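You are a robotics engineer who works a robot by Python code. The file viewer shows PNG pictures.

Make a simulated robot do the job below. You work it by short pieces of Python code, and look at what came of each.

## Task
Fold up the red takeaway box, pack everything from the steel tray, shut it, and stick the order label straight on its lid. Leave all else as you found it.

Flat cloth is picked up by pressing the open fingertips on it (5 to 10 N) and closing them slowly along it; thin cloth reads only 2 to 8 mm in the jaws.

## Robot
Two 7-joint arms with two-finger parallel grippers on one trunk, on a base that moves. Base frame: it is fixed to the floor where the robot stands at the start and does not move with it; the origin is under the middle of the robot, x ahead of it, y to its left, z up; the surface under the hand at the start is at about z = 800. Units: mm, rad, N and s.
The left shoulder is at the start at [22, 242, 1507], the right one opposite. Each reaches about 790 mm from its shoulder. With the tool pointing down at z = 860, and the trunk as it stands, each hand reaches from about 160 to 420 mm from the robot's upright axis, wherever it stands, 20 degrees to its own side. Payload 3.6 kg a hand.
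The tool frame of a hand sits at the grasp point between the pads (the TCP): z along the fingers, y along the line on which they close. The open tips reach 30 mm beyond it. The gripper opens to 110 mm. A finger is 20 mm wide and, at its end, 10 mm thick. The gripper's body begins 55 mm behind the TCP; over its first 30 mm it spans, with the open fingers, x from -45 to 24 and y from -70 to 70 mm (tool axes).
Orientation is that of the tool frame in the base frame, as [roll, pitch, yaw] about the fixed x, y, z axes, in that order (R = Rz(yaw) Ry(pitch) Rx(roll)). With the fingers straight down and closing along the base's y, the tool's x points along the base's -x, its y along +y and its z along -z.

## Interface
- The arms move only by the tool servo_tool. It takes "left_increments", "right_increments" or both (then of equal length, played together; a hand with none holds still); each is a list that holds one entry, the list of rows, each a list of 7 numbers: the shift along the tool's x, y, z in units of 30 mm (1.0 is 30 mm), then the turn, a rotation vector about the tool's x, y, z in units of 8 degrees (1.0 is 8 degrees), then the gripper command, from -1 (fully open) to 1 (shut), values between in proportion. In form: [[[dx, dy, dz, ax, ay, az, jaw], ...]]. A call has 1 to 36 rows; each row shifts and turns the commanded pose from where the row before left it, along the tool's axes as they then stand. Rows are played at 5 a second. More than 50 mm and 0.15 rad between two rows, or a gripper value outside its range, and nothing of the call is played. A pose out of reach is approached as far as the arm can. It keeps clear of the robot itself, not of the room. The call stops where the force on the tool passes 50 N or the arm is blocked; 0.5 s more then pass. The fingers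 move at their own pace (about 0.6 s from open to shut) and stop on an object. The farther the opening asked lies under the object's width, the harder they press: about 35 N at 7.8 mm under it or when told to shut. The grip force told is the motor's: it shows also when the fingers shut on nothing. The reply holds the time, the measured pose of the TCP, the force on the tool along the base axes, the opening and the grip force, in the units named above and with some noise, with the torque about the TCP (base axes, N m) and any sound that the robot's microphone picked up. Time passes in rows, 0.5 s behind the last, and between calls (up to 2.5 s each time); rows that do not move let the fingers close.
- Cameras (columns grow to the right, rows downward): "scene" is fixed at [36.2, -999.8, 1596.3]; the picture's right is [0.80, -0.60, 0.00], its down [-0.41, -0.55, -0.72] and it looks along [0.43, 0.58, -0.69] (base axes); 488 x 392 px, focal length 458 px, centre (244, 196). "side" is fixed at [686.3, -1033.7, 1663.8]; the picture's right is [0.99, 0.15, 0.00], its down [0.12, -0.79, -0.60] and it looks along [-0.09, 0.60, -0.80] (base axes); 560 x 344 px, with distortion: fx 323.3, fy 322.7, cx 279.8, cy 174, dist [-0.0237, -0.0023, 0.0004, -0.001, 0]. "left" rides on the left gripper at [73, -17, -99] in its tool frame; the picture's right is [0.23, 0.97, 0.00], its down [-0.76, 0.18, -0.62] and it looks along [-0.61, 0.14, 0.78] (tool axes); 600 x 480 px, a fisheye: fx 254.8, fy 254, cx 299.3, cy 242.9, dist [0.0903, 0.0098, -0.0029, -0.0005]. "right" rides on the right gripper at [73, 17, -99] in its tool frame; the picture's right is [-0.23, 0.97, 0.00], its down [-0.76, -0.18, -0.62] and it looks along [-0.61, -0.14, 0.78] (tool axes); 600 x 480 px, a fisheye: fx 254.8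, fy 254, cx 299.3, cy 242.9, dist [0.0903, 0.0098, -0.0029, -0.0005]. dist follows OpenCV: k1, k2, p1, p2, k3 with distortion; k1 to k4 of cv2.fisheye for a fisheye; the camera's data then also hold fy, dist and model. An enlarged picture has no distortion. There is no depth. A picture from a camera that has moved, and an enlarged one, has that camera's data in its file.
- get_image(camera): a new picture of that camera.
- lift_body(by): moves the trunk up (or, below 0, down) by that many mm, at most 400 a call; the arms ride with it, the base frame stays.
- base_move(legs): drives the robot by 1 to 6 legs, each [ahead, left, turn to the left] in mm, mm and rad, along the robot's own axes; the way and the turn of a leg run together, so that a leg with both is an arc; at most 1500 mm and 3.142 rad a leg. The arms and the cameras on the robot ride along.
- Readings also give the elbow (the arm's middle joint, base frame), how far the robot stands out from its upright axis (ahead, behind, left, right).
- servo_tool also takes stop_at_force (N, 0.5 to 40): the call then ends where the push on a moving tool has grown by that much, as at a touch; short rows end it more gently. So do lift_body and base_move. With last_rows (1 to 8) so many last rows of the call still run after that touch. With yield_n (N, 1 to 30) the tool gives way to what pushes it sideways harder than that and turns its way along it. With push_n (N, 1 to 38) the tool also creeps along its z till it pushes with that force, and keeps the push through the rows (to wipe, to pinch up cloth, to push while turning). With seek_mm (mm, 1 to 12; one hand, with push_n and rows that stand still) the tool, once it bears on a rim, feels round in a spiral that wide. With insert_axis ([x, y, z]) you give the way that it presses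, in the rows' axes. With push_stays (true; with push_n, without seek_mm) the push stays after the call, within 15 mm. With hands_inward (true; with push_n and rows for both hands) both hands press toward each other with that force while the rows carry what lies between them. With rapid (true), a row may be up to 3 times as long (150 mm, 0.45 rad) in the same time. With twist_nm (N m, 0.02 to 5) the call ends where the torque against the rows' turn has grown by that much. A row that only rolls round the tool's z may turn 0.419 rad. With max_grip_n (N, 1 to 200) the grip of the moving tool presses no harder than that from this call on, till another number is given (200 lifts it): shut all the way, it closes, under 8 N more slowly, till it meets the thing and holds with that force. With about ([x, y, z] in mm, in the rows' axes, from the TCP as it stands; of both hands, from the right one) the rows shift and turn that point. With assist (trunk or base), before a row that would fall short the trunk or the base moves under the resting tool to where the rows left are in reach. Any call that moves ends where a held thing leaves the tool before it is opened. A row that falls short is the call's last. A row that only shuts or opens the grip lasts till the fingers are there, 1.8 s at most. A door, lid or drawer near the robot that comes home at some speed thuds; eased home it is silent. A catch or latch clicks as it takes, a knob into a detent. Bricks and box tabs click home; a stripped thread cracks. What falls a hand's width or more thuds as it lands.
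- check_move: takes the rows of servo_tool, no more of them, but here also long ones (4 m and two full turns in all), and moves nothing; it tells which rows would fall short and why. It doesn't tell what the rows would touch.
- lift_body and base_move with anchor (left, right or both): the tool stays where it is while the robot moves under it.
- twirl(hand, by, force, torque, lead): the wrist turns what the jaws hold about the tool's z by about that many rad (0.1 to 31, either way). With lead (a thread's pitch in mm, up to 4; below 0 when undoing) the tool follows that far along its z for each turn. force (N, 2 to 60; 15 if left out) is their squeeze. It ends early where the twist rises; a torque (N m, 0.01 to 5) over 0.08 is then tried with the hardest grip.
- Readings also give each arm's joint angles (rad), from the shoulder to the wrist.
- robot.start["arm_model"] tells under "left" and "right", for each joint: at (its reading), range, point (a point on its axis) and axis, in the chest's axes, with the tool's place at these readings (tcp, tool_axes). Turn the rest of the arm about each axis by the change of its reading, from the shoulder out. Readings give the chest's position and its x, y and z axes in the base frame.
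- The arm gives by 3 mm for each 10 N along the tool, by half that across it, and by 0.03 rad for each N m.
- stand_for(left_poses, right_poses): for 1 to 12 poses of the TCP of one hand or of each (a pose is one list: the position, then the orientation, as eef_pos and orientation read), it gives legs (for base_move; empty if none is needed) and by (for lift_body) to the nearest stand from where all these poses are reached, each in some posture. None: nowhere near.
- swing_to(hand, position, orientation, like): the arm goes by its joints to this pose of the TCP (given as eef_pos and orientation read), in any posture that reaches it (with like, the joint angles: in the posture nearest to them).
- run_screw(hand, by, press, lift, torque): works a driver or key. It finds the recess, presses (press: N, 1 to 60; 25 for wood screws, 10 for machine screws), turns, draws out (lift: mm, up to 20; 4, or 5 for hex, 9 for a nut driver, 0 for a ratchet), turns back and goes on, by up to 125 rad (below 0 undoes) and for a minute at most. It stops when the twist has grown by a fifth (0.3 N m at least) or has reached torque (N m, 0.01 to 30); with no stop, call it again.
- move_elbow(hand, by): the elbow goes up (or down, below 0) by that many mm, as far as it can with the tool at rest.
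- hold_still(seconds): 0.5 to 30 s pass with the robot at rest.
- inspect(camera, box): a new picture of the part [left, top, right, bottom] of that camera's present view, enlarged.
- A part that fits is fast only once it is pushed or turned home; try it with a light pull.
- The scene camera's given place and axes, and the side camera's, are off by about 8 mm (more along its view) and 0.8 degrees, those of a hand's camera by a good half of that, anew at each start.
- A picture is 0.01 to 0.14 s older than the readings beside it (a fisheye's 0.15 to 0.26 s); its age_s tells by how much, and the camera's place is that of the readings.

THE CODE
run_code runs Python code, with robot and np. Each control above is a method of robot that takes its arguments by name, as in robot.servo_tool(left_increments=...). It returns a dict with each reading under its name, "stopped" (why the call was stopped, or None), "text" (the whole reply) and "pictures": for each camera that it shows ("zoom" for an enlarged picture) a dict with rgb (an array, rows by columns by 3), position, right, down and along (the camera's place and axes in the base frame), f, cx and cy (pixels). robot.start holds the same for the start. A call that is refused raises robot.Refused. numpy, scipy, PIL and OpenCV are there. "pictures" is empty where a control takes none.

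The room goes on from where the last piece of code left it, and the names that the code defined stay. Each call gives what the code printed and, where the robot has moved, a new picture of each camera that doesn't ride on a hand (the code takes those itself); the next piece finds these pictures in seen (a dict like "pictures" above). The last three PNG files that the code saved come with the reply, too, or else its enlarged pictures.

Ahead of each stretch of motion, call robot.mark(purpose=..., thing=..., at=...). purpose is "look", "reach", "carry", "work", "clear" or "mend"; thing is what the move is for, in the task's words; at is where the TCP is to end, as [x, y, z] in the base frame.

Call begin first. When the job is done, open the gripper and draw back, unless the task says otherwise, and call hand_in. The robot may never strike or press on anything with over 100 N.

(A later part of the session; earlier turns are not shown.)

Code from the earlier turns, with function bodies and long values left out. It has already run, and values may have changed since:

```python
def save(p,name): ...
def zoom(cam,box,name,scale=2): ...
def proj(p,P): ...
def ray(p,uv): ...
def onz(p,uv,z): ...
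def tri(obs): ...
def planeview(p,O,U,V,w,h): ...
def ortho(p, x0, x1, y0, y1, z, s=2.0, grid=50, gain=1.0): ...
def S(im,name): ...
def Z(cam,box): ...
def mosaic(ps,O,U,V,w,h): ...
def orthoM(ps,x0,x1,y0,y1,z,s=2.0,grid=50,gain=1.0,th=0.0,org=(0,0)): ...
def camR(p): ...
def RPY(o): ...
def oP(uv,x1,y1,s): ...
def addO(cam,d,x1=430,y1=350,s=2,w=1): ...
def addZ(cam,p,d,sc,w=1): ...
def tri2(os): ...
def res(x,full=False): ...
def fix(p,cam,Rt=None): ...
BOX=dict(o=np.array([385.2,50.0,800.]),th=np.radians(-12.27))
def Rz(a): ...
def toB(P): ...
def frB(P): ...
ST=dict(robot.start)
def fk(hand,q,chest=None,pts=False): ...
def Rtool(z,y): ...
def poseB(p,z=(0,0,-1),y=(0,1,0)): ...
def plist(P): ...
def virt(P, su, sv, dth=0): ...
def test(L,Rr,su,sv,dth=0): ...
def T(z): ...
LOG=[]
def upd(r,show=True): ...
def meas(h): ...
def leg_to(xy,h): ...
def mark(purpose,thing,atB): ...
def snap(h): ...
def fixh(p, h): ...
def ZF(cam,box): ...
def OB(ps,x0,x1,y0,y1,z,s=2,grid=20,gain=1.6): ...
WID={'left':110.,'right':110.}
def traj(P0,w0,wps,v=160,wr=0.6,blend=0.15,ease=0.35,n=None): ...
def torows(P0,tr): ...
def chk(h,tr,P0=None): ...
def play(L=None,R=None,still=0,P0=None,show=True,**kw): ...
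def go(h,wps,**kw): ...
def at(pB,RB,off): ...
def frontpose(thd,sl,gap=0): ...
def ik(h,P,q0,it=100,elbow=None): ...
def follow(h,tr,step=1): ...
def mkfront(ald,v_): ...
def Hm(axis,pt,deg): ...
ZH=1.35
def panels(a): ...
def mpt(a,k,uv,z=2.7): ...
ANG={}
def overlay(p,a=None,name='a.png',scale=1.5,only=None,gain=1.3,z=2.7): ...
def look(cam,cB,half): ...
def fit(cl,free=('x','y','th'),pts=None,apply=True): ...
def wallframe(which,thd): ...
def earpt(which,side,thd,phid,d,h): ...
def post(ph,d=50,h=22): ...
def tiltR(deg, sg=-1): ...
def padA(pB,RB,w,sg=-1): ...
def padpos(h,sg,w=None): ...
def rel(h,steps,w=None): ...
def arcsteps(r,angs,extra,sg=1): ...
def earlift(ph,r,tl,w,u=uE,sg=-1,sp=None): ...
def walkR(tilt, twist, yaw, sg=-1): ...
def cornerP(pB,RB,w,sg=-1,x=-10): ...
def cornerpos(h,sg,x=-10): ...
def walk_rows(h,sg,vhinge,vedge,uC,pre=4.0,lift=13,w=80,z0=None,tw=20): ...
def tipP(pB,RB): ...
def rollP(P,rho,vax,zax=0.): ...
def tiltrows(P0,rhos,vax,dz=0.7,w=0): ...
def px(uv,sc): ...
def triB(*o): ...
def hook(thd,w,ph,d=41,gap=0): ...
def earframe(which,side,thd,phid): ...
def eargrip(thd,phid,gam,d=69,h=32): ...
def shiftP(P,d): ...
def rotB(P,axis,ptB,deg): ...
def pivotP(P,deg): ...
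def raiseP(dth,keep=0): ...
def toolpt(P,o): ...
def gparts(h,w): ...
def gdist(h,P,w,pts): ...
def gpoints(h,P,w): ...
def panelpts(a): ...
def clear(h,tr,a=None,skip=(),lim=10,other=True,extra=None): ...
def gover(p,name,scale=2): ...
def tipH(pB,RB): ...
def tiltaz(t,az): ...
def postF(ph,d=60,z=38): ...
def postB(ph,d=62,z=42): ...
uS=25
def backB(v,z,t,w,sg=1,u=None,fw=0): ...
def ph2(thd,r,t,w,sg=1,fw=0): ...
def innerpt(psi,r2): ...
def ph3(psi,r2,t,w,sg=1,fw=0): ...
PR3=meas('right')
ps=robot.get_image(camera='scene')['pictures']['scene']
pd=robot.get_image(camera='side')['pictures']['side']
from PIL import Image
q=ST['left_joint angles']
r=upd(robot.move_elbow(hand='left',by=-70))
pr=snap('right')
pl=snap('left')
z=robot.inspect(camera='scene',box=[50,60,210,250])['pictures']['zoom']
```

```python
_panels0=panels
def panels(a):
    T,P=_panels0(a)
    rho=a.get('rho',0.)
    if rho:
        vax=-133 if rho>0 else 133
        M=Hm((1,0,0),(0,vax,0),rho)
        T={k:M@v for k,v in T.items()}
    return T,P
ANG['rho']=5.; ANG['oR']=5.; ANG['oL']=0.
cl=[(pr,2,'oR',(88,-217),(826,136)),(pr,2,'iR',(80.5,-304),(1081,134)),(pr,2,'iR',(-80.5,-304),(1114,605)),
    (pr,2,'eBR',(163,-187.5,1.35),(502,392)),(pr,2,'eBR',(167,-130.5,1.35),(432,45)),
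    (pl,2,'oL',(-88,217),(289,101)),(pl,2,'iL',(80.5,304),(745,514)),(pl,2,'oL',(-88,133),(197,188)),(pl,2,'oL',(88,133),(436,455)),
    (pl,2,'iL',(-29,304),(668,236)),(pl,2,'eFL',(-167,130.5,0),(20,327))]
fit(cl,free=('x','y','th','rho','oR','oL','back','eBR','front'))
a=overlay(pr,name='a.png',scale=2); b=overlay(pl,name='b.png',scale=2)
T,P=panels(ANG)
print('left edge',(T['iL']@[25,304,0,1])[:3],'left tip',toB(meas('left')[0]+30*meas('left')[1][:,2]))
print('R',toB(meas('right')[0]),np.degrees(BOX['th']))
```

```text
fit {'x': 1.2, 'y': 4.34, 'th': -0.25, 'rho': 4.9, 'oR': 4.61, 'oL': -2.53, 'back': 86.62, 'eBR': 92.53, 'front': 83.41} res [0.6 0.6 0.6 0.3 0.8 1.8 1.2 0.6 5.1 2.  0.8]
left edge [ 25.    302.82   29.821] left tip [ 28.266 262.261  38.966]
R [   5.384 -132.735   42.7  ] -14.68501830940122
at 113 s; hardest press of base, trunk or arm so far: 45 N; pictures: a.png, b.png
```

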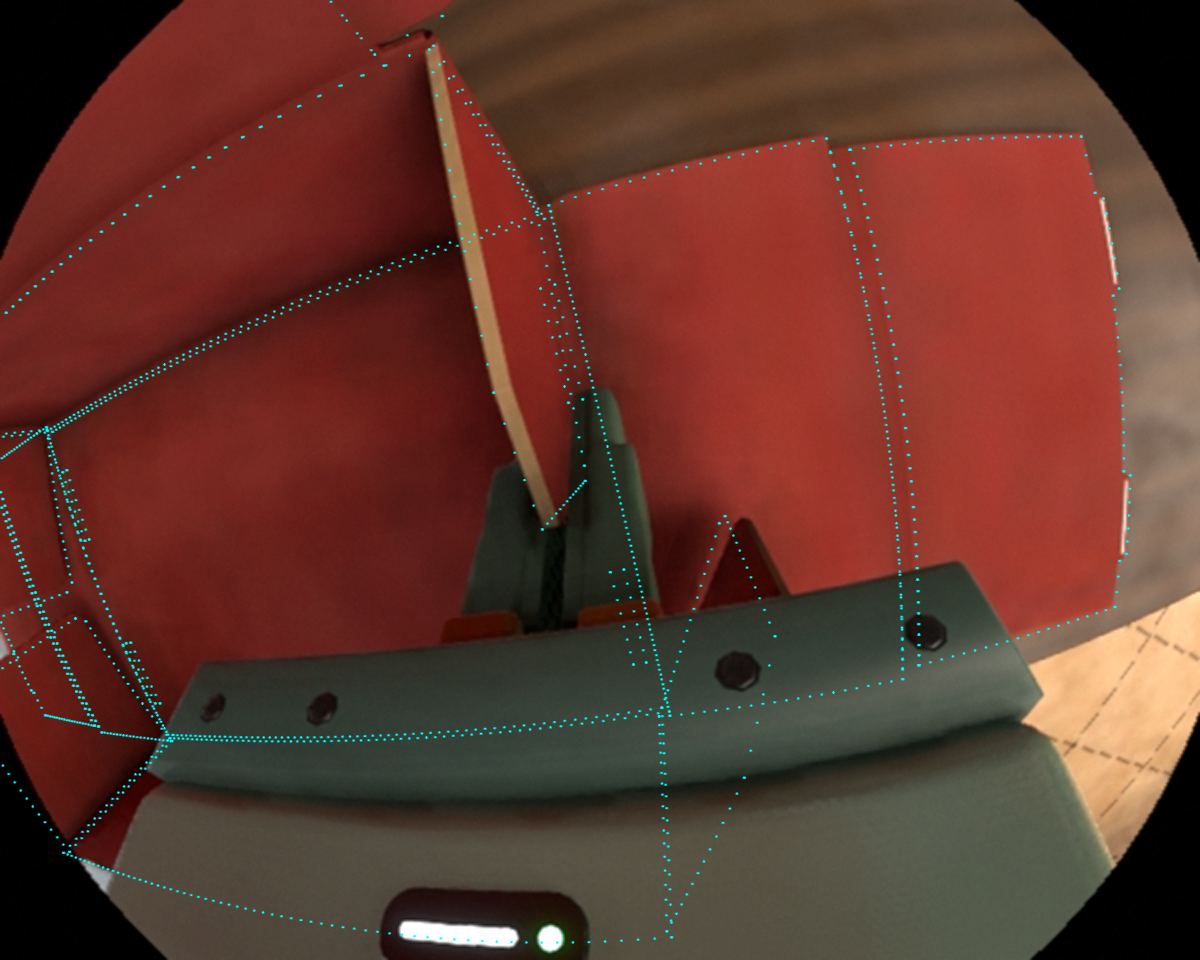

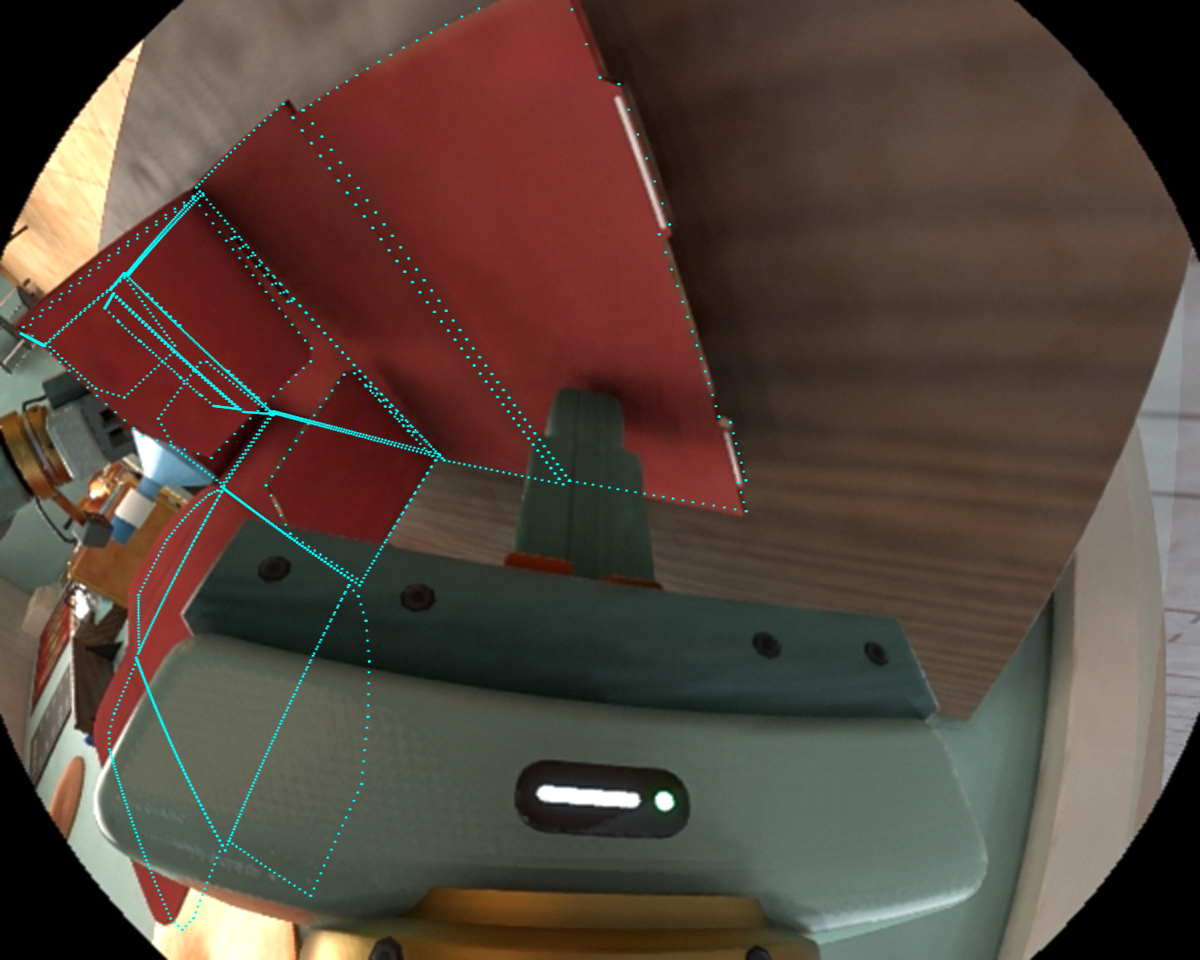

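```python
print(tiltR(35,1), uS, ZH)
WID['left']=0
P=meas('left')
wp=[(shiftP(P,(0,8,12)),0),backB(305,56,35,0),backB(321,46,35,0),backB(321,16,35,0)]
tr=go('left',wp,v=120)
follow('left',tr)
clear('left',tr,lim=15)
chk('left',tr)
```

```text
[[-1.     0.     0.   ]
 [ 0.     0.819 -0.574]
 [-0.    -0.574 -0.819]] 25 1.35
1 [ 0.09  0.24  0.04  1.67  1.32 -1.78 -0.04] 0.0 elb [-313.  346.  215.] wr [-25. 372. 226.]
2 [ 0.1   0.26  0.05  1.66  1.37 -1.83  0.03] 0.0 elb [-309.  352.  217.] wr [-21. 380. 233.]
3 [ 0.13  0.28  0.05  1.64  1.42 -1.89  0.14] 0.0 elb [-301.  359.  220.] wr [-14. 390. 236.]
4 [ 0.16  0.3   0.05  1.59  1.47 -1.94  0.25] 0.0 elb [-293.  365.  224.] wr [ -6. 399. 237.]
5 [ 0.19  0.32  0.05  1.54  1.53 -1.99  0.36] 0.0 elb [-284.  371.  228.] wr [  3. 409. 236.]
6 [ 0.23  0.34  0.05  1.49  1.58 -2.03  0.46] 0.0 elb [-275.  377.  232.] wr [ 11. 420. 235.]
7 [ 0.26  0.36  0.04  1.43  1.63 -2.07  0.55] 0.0 elb [-267.  382.  236.] wr [ 18. 431. 232.]
8 [ 0.28  0.37  0.04  1.36  1.66 -2.09  0.58] 0.0 elb [-260.  387.  240.] wr [ 23. 443. 225.]
9 [ 0.3   0.36  0.06  1.28  1.63 -2.06  0.52] 0.0 elb [-255.  386.  242.] wr [ 25. 452. 211.]
10 [ 0.31  0.35  0.07  1.21  1.59 -2.02  0.45] 0.0 elb [-251.  382.  241.] wr [ 25. 455. 196.]
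11 [ 0.32  0.35  0.07  1.19  1.57 -2.01  0.43] 0.0 elb [-250.  381.  241.] wr [ 25. 455. 190.]
left clearances: {'iL': (3.6, 'tip+', 1), 'table': (4.5, '', 11)}
left 11 rows: every row is in reach
at 113 s; hardest press of base, trunk or arm so far: 45 N; pictures: scene, side
```

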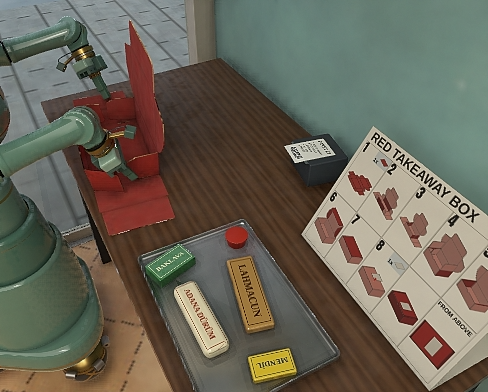

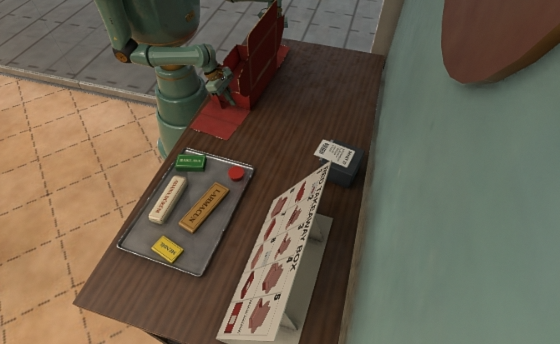

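```python
import re
for t in LOG[-22:]:
    if not t: continue
    g=lambda k:(re.search(k+r': (\[.*?\])',t) or [0,'None'])[1]
    try:
        e=np.array(eval(g('left_elbow'))); p=np.array(eval(g('left_eef_pos')))
        print(re.search(r'time: (\S+)',t)[1],'elb',toB(e).round(0),'tcp',toB(p).round(0),g('left_joint angles'),g('robot x, y, heading'))
    except Exception as ex: print('--',t[:60])
```

```text
58.9 elb [-244.  278.  220.] tcp [-93.  28.  56.] [0.356, 0.094, -1.068, 1.691, 1.07, -2.171, 0.316] [28.8, 173.5, -0.212]
60.5 elb [-250.  297.  222.] tcp [-94.  36.  67.] [0.339, 0.162, -1.035, 1.789, 1.093, -2.101, 0.264] [28.8, 173.4, -0.212]
61.7 elb [-248.  298.  218.] tcp [-94.  36.  67.] [0.339, 0.162, -1.035, 1.791, 1.094, -2.101, 0.262] [28.8, 173.4, -0.212]
63.0 elb [-245.  281.  222.] tcp [-94.  29.  56.] [0.356, 0.101, -1.065, 1.7, 1.075, -2.159, 0.311] [28.8, 173.5, -0.212]
67.5 elb [-245.  278.  224.] tcp [-94.  29.  56.] [0.356, 0.099, -1.065, 1.702, 1.073, -2.162, 0.314] [28.8, 173.5, -0.212]
70.5 elb [-243.  278.  225.] tcp [-94.  29.  56.] [0.356, 0.099, -1.066, 1.698, 1.072, -2.157, 0.312] [28.8, 173.4, -0.212]
72.4 elb [-244.  277.  220.] tcp [-94.  29.  56.] [0.358, 0.099, -1.068, 1.698, 1.075, -2.162, 0.307] [28.8, 173.4, -0.212]
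73.4 elb [-244.  277.  220.] tcp [-94.  29.  56.] [0.358, 0.099, -1.068, 1.693, 1.072, -2.155, 0.304] [28.8, 173.5, -0.212]
75.1 elb [-244.  277.  220.] tcp [-94.  29.  56.] [0.358, 0.099, -1.068, 1.693, 1.072, -2.157, 0.304] [28.8, 173.5, -0.212]
77.5 elb [-242.  279.  223.] tcp [-94.  29.  56.] [0.36, 0.099, -1.068, 1.693, 1.08, -2.159, 0.298] [28.8, 173.5, -0.212]
81.2 elb [-242.  279.  223.] tcp [-94.  29.  56.] [0.36, 0.099, -1.068, 1.691, 1.079, -2.159, 0.298] [28.8, 173.5, -0.212]
82.9 elb [-242.  279.  223.] tcp [-94.  29.  56.] [0.36, 0.098, -1.068, 1.691, 1.077, -2.159, 0.298] [28.8, 173.5, -0.212]
86.4 elb [-242.  279.  223.] tcp [-94.  29.  56.] [0.36, 0.098, -1.068, 1.693, 1.079, -2.161, 0.302] [28.8, 173.5, -0.212]
89.1 elb [-242.  278.  219.] tcp [-94.  29.  55.] [0.36, 0.098, -1.07, 1.689, 1.08, -2.162, 0.297] [28.8, 173.4, -0.212]
91.0 elb [-242.  278.  221.] tcp [-94.  29.  55.] [0.361, 0.098, -1.07, 1.689, 1.077, -2.159, 0.297] [28.8, 173.5, -0.212]
92.8 elb [-246.  278.  221.] tcp [-97.  34.  65.] [0.347, 0.103, -1.058, 1.738, 1.107, -2.234, 0.353] [28.8, 173.5, -0.212]
99.1 elb [-237.  380.  247.] tcp [-58. 151.  72.] [0.415, 0.421, -0.962, 1.864, 1.278, -2.122, 0.187] [28.8, 173.4, -0.212]
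103.7 elb [-318.  381.  228.] tcp [ 21. 168.  66.] [0.08, 0.405, -0.457, 1.775, 1.026, -1.145, -0.236] [28.8, 173.5, -0.212]
108.0 elb [-301.  416.  246.] tcp [ 27. 176.  64.] [0.182, 0.532, -0.599, 1.733, 1.108, -1.037, -0.227] [28.8, 173.4, -0.212]
109.6 elb [-293.  463.  282.] tcp [ 20. 273.  67.] [0.22, 0.721, -0.529, 1.665, 1.452, -1.206, 0.061] [28.8, 173.5, -0.212]
111.6 elb [-293.  463.  282.] tcp [ 20. 272.  67.] [0.218, 0.719, -0.529, 1.667, 1.454, -1.206, 0.061] [28.8, 173.4, -0.212]
113.0 elb [-314.  345.  215.] tcp [ 21. 277.  64.] [0.086, 0.236, 0.042, 1.665, 1.312, -1.765, -0.056] [28.8, 173.4, -0.212]
at 113 s; hardest press of base, trunk or arm so far: 45 N; pictures: none, as the robot has not moved
```

```python
mark('reach','left side wall of the box',toB(backB(288,14,35,0)[0][0]))
P=meas('left')
wp=[(shiftP(P,(0,8,12)),0),backB(305,57,35,0),backB(323,48,35,0),backB(323,15,35,0),backB(288,14,35,0)+(70,)]
tr=go('left',wp,v=120,blend=0.1)
clear('left',tr[:-3],lim=15)
r=play(L=tr)
print('elbow B',toB(np.array(r['left_elbow'])))
pl=snap('left'); overlay(pl,name='a.png',scale=2)
```

```text
left clearances: {'iL': (4.7, 'tip+', 1), 'table': (4.5, '', 10)}
t 116.0 stopped: None
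  > left joints allow a turn about the tool's z of: [3.491, -2.443]
  > hardest press of base, trunk or arm so far: 45 N
  > stops so far: 1
  left B [ 24.2 315.1  33.9] z [ 0.007 -0.571 -0.821] y [-0.002  0.821 -0.571] F [0.  5.  0.6] w 0.0 g 26.8
  right B [   6.7 -132.9   42.5] z [ 0.441  0.058 -0.896] y [-0.041 -0.996 -0.084] F [-0.7 -2.8  3.2] w 2.1 g 34.8
   left err [-0.8  1.7  1.1]
elbow B [-256.444  365.775  232.2  ]
at 116 s; hardest press of base, trunk or arm so far: 45 N; pictures: scene, side, a.png
```

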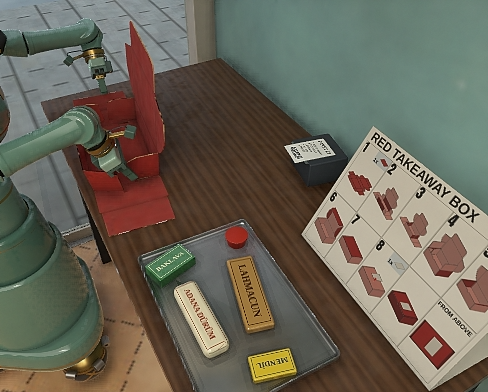

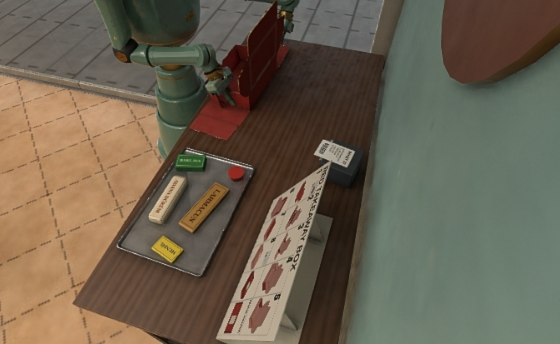

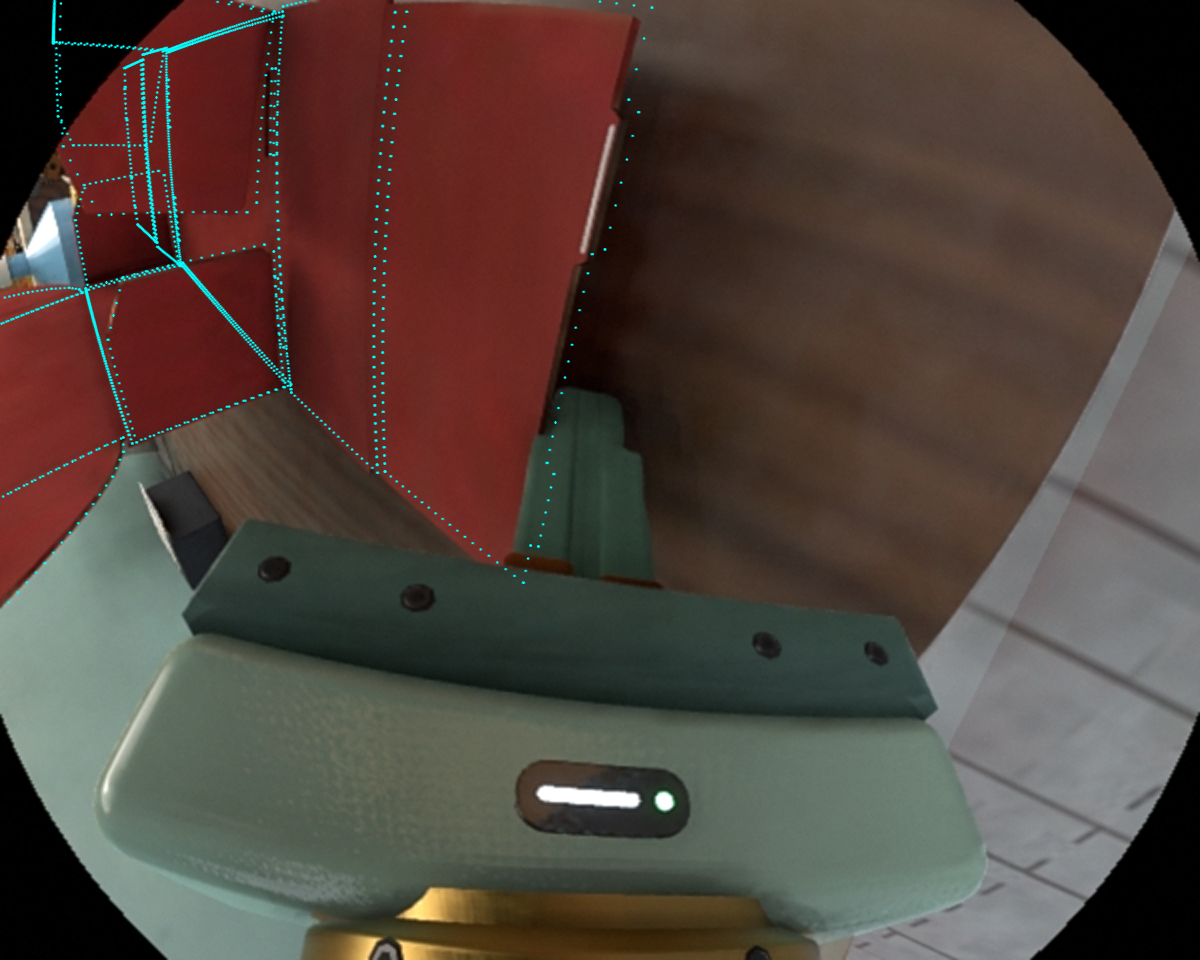

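```python
mark('work','left side wall of the box',toB(ph2(22,152,35,0)[0][0]))
PR=meas('right'); WID['right']=0
PRd=shiftP(rollP(PR,-5.5,-133),(0,0,-4))
trR=traj(PR,0,[(PRd,0)],v=20,wr=0.12)
trL=go('left',[ph2(14,153,35,0),ph2(22,152,35,0)],v=60)
print(len(trR),len(trL))
r=play(L=trL,R=trR,still=2)
pl=snap('left'); pr=snap('right')
ANG['rho']=0; ANG['oR']=0; ANG['oL']=27
overlay(pl,name='a.png',scale=2);overlay(pr,name='b.png',scale=2)
```

```text
6 6
t 117.6 stopped: None
  > left_mean force: [-0.42, 0.9, -0.41]
  > right_mean force: [-2.13, -5.05, 11.38]
  > left joints allow a turn about the tool's z of: [3.665, -2.269]
  > right joints allow a turn about the tool's z of: [0.0, -3.84]
  > hardest press of base, trunk or arm so far: 45 N
  > stops so far: 1
  left B [ 24.  298.3  74.8] z [-0.003 -0.577 -0.817] y [ 0.002  0.817 -0.577] F [ 0.1  0.7 -0.8] w 0.0 g 27.5
  right B [   6.8 -130.    41.9] z [ 0.446 -0.02  -0.895] y [-0.043 -0.999  0.001] F [ 0.2 -5.5 11.3] w 2.1 g 35.6
   left err [-1.  -1.6 -1.1]
   right err [ 0.2 -1.1  3.6]
at 118 s; hardest press of base, trunk or arm so far: 45 N; pictures: scene, side, a.png, b.png
```

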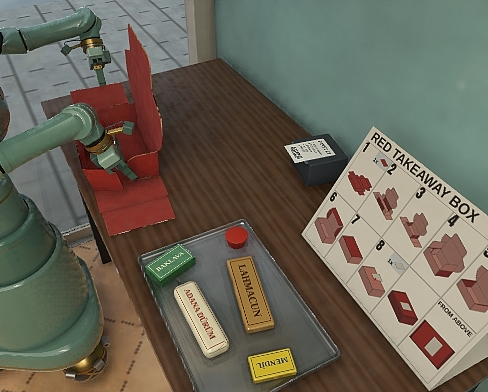

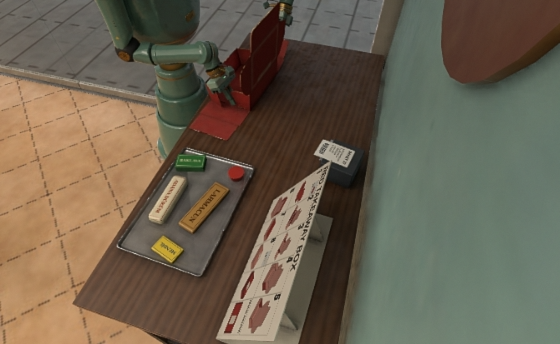

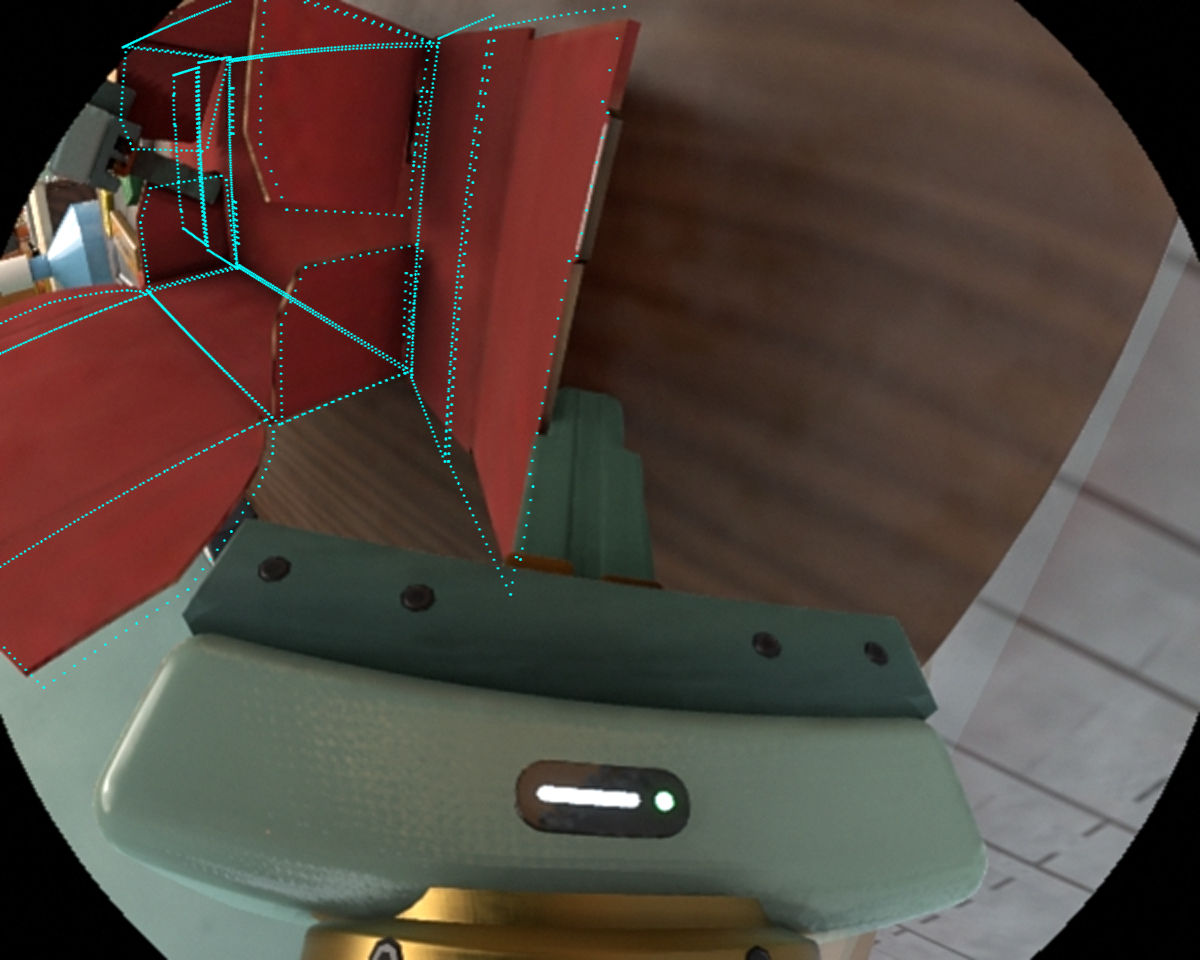

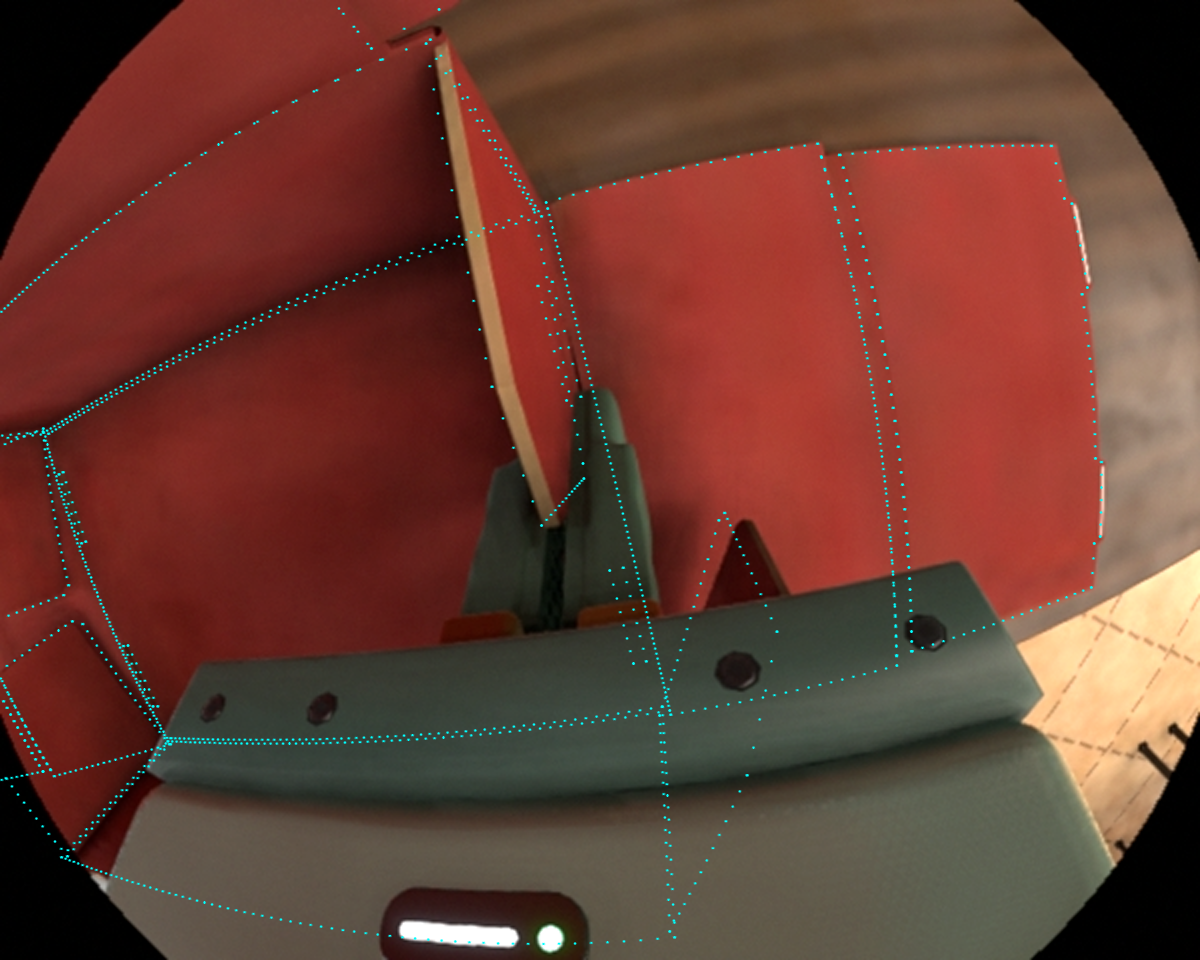

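```python
ANG['oL']=15;ANG['iL']=20
cl=[(pr,2,'oR',(88,-217),(820,143)),(pr,2,'iR',(80.5,-304),(1056,145)),(pr,2,'iR',(-80.5,-304),(1093,588)),
    (pl,2,'oL',(-88,217),(530,28)),(pl,2,'oL',(88,217),(472,452)),(pl,2,'iL',(-80.5,304),(628,19)),(pl,2,'oL',(-88,133),(437,40)),(pl,2,'oL',(88,133),(412,374)),
    (pl,2,'iL',(-29,304),(573,260))]
fit(cl,free=('x','y','th','oL','iL','rho'))
overlay(pl,name='a.png',scale=2)
```

```text
fit {'x': 0.02, 'y': -1.39, 'th': -0.08, 'oL': 16.96, 'iL': 18.05, 'rho': -0.05} res [0.7 0.5 0.4 0.7 1.5 0.8 0.7 2.1 0.3]
at 118 s; hardest press of base, trunk or arm so far: 45 N; pictures: a.png
```

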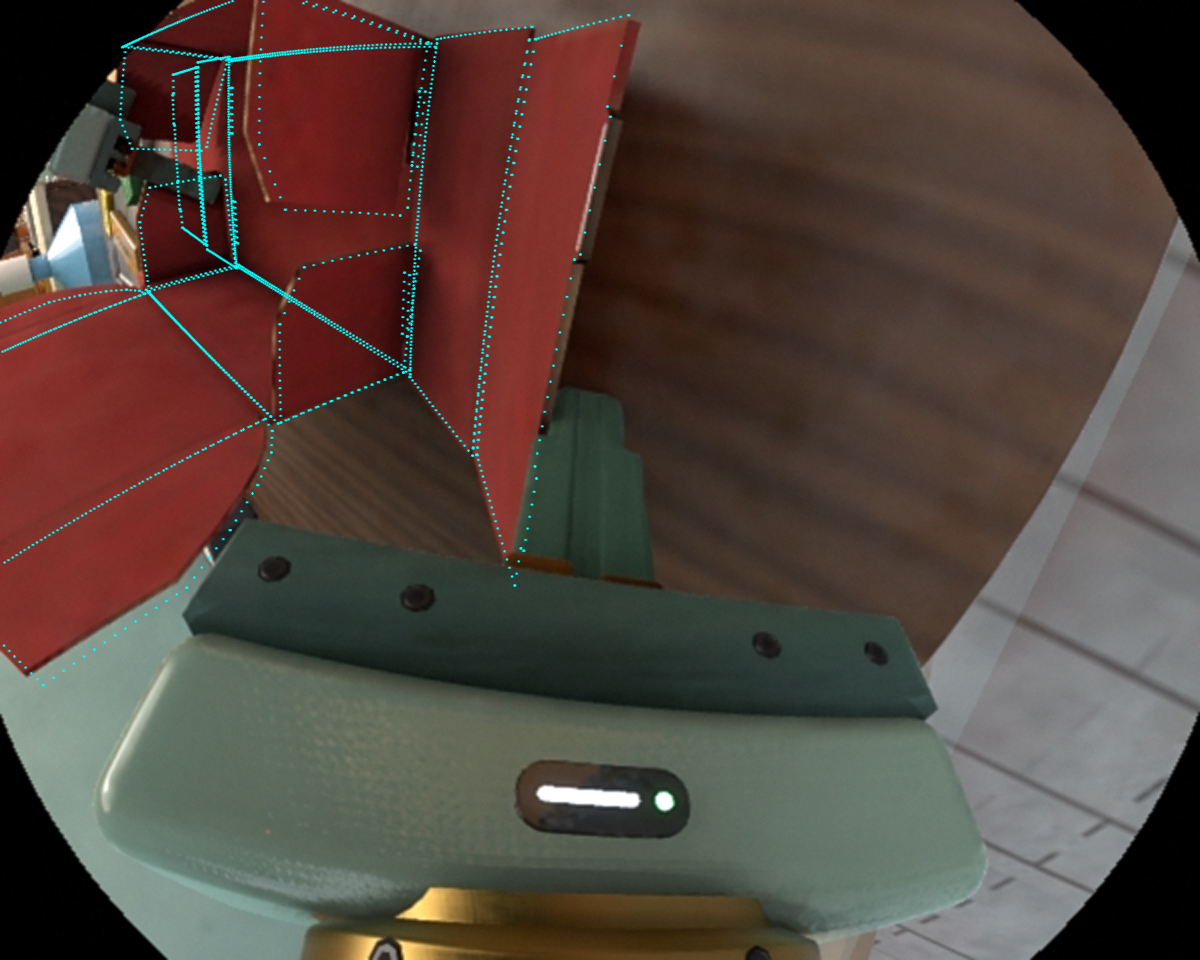

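```python
def sideup(sg=1,fw=0,th0=35):
    wp=[ph2(a,r_,t,0,sg,fw) for a,r_,t in((35,149,35),(48,148,35),(61,148,32),(74,148,28),(87,148,25)) if a>=th0]
    wp+=[ph3(p_,62,t,w,sg,fw) for p_,t,w in((25,22,12),(38,21,40),(51,20,66),(64,20,84),(76,20,85))]
    return wp
wp=sideup()
tr=go('left',wp,v=95,blend=0.12)
print(len(tr)); follow('left',tr,2); chk('left',tr)
clear('left',tr,skip=('oL','iL','rL'),lim=25)
for t_ in tr[8:]:
    print(toB(toolpt(t_[:2],(0,-t_[2]/2-10,30)) if False else t_[0]+t_[1]@np.array([0,-t_[2]/2-10,30])).round(0), toB(t_[0]+t_[1]@np.array([0,t_[2]/2,30])).round(0), round(t_[2]))
```

```text
16
1 [ 0.27  0.32  0.01  1.45  1.65 -2.11  0.7 ] 0.0 elb [-263.  371.  235.] wr [ 24. 406. 235.]
3 [ 0.27  0.33 -0.04  1.56  1.71 -2.16  0.85] 0.0 elb [-263.  373.  235.] wr [ 25. 387. 263.]
5 [ 0.28  0.33 -0.1   1.66  1.74 -2.19  1.  ] 0.0 elb [-259.  372.  237.] wr [ 25. 359. 291.]
7 [ 0.32  0.33 -0.2   1.76  1.72 -2.23  1.17] 0.0 elb [-249.  368.  238.] wr [ 25. 319. 317.]
9 [ 0.37  0.3  -0.31  1.81  1.68 -2.27  1.32] 0.0 elb [-235.  357.  240.] wr [ 25. 273. 336.]
11 [ 0.41  0.24 -0.41  1.82  1.61 -2.3   1.44] 0.0 elb [-221.  338.  241.] wr [ 25. 227. 345.]
13 [ 0.41  0.19 -0.46  1.78  1.5  -2.28  1.42] 0.0 elb [-221.  320.  237.] wr [ 25. 201. 331.]
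15 [ 0.37  0.16 -0.45  1.7   1.36 -2.17  1.29] 0.0 elb [-232.  310.  231.] wr [ 25. 195. 300.]
16 [ 0.36  0.15 -0.45  1.69  1.34 -2.15  1.27] 0.0 elb [-233.  308.  230.] wr [ 25. 194. 295.]
left 16 rows: every row is in reach
left clearances: {'eBL': (10.9, 'tip+', 16)}
[ 25. 164. 145.] [ 25. 173. 140.] 0
[ 25. 146. 148.] [ 25. 156. 143.] 1
[ 25. 127. 148.] [ 25. 141. 142.] 6
[ 25. 107. 146.] [ 25. 135. 135.] 20
[ 25.  91. 137.] [ 25. 144. 117.] 47
[ 25.  79. 124.] [ 25. 157.  96.] 73
[ 25.  72. 111.] [ 25. 159.  79.] 83
[ 25.  69. 106.] [ 25. 159.  74.] 85
at 118 s; hardest press of base, trunk or arm so far: 45 N; pictures: scene, side
```

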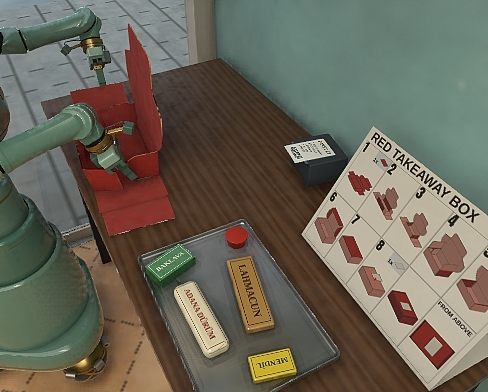

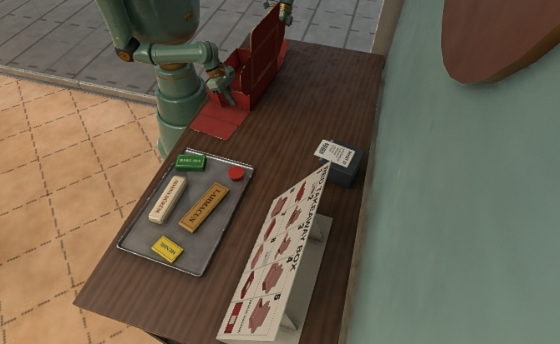

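```python
wp=sideup()[:6]; wp[-1]=ph3(27,62,22,0)
mark('work','left side wall of the box',toB(wp[-1][0][0]))
tr=go('left',wp,v=95,blend=0.12)
r=play(L=tr)
ANG.update(oL=88,iL=30,eFL=90,eBL=90)
pl=snap('left'); overlay(pl,name='a.png',scale=2)
p=look('scene',(0,60,80),200); overlay(p,name='b.png',scale=2,only=['oL','iL','front','back','eFL','eBL'])
```

```text
t 120.7 stopped: None
  > left joints allow a turn about the tool's z of: [4.363, -1.396]
  > hardest press of base, trunk or arm so far: 45 N
  > stops so far: 1
  left B [ 25.9 125.4 172. ] z [-0.001 -0.374 -0.927] y [ 0.002  0.927 -0.374] F [0.1 0.5 0.4] w 0.0 g 27.3
  right B [   6.7 -126.2   42.3] z [ 0.449 -0.021 -0.893] y [-0.042 -0.999  0.002] F [-0.9 -3.  11.9] w 2.1 g 35.1
   left err [0.9 0.3 0.9]
at 121 s; hardest press of base, trunk or arm so far: 45 N; pictures: scene, side, a.png, b.png
```

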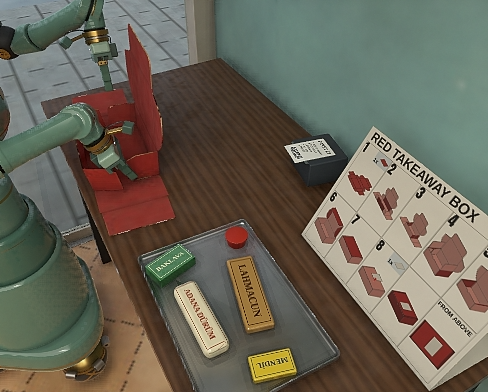

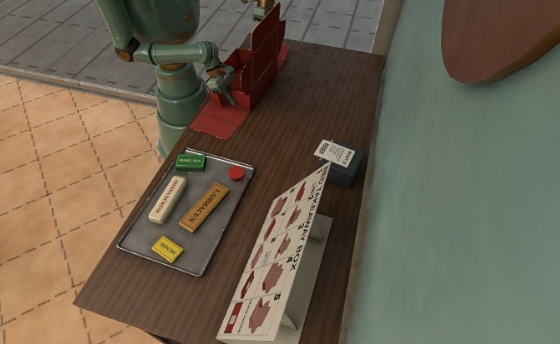

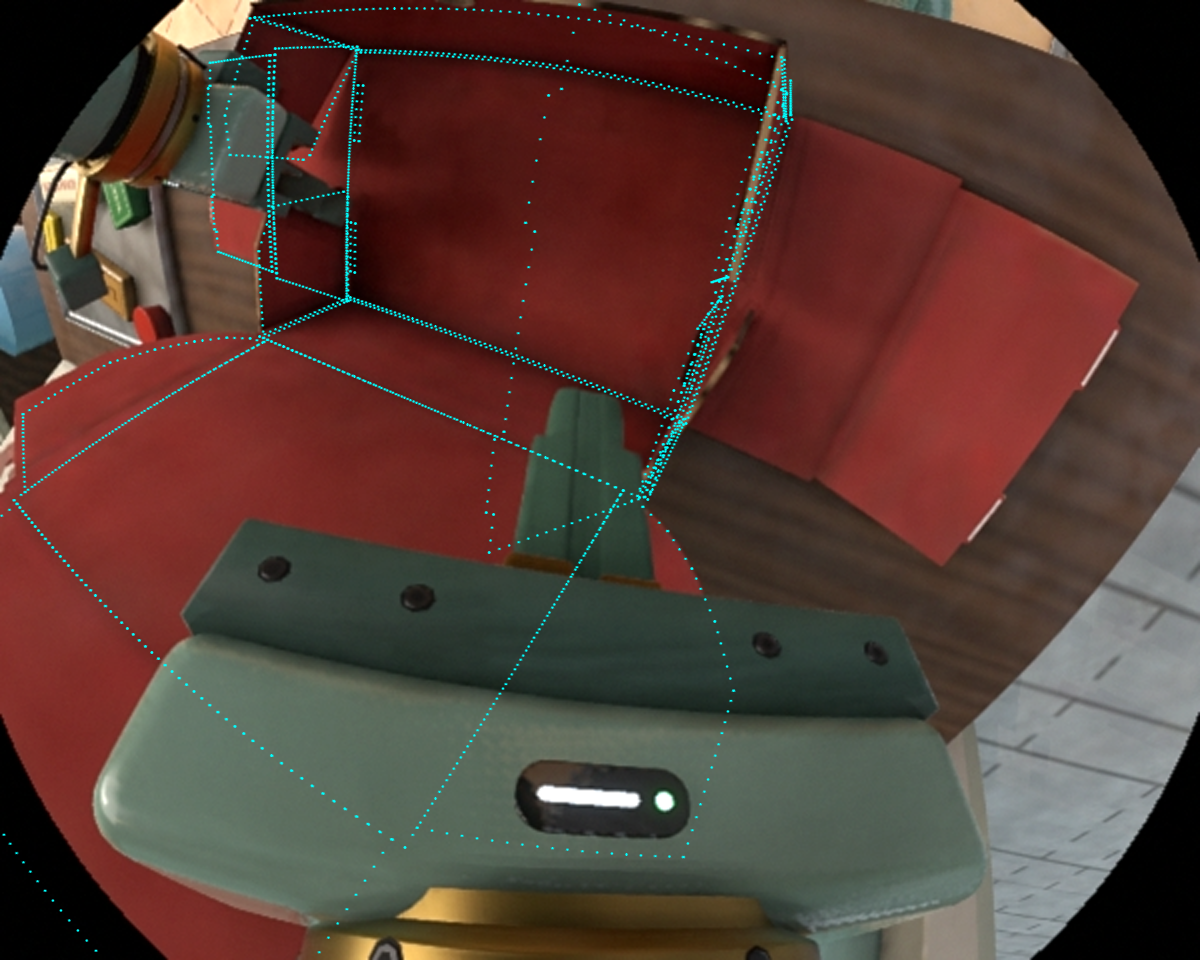

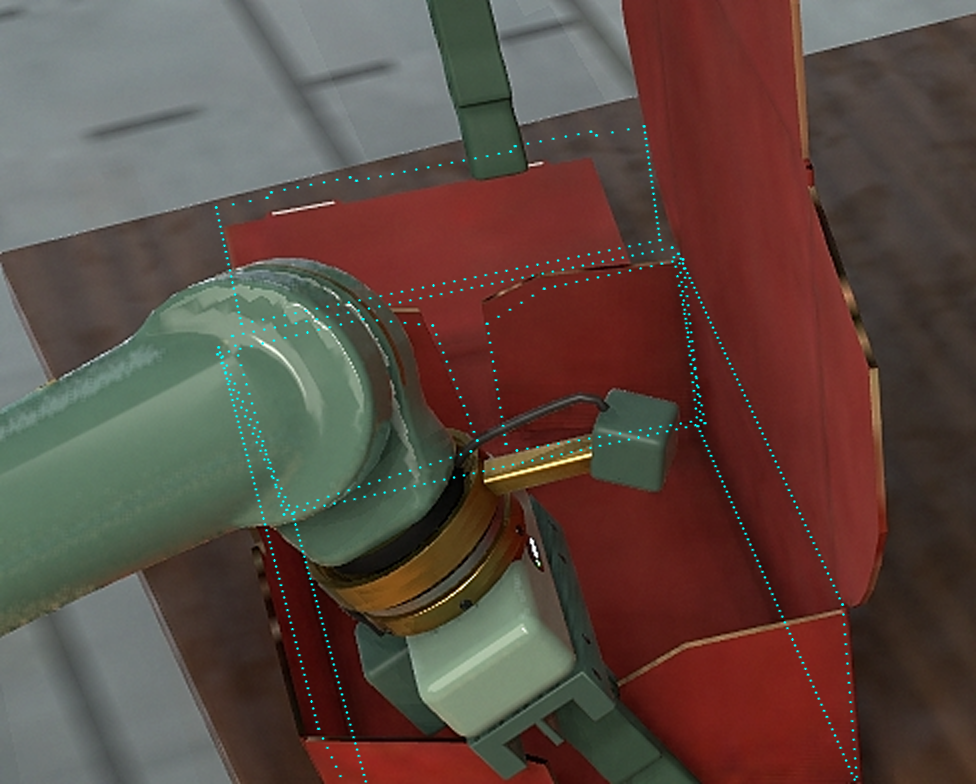

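```python
ANG.update(oL=15,iL=25,eFL=85,eBL=78)
pr=snap('right')
cl=[(pl,2,'oL',(-88,217),(962,179)),(pl,2,'oL',(88,217),(811,481)),(pl,2,'iL',(-80.5,304),(1137,285)),(pl,2,'iL',(80.5,304),(943,565)),
    (p,2,'iL',(-80.5,304),(226,227)),(p,2,'iL',(80.5,304),(590,159)),
    (pl,2,'eFL',(-167,130.5,1.35),(783,45)),(pl,2,'eFL',(-151,212,1.35),(733,279)),(pl,2,'eBL',(151,212,1.35),(750,312)),(p,2,'eBL',(151,212,2.7),(483,301)),(p,2,'eBL',(167,130.5,2.7),(678,263))]
fit(cl,free=('oL','iL','front','eFL','eBL','back'))
overlay(pl,name='a.png',scale=2); overlay(pr,name='b.png',scale=2)
T,P=panels(ANG)
for v in (217,223,304,307): print(v,(T['iL' if v>220 else 'oL']@[25,v,0,1])[:3].round(1))
```

```text
fit {'oL': 0.93, 'iL': 29.74, 'front': 80.46, 'eFL': 85.47, 'eBL': 78.0, 'back': 90.0} res [ 1.1  2.1  1.7  0.6  1.4  0.4  1.9  0.2 10.4  6.3  3.2]
217 [ 25.  217.    1.3]
223 [ 25.  223.5   3.1]
304 [ 25.  293.2  44.4]
307 [ 25.  295.7  45.9]
at 121 s; hardest press of base, trunk or arm so far: 45 N; pictures: a.png, b.png
```

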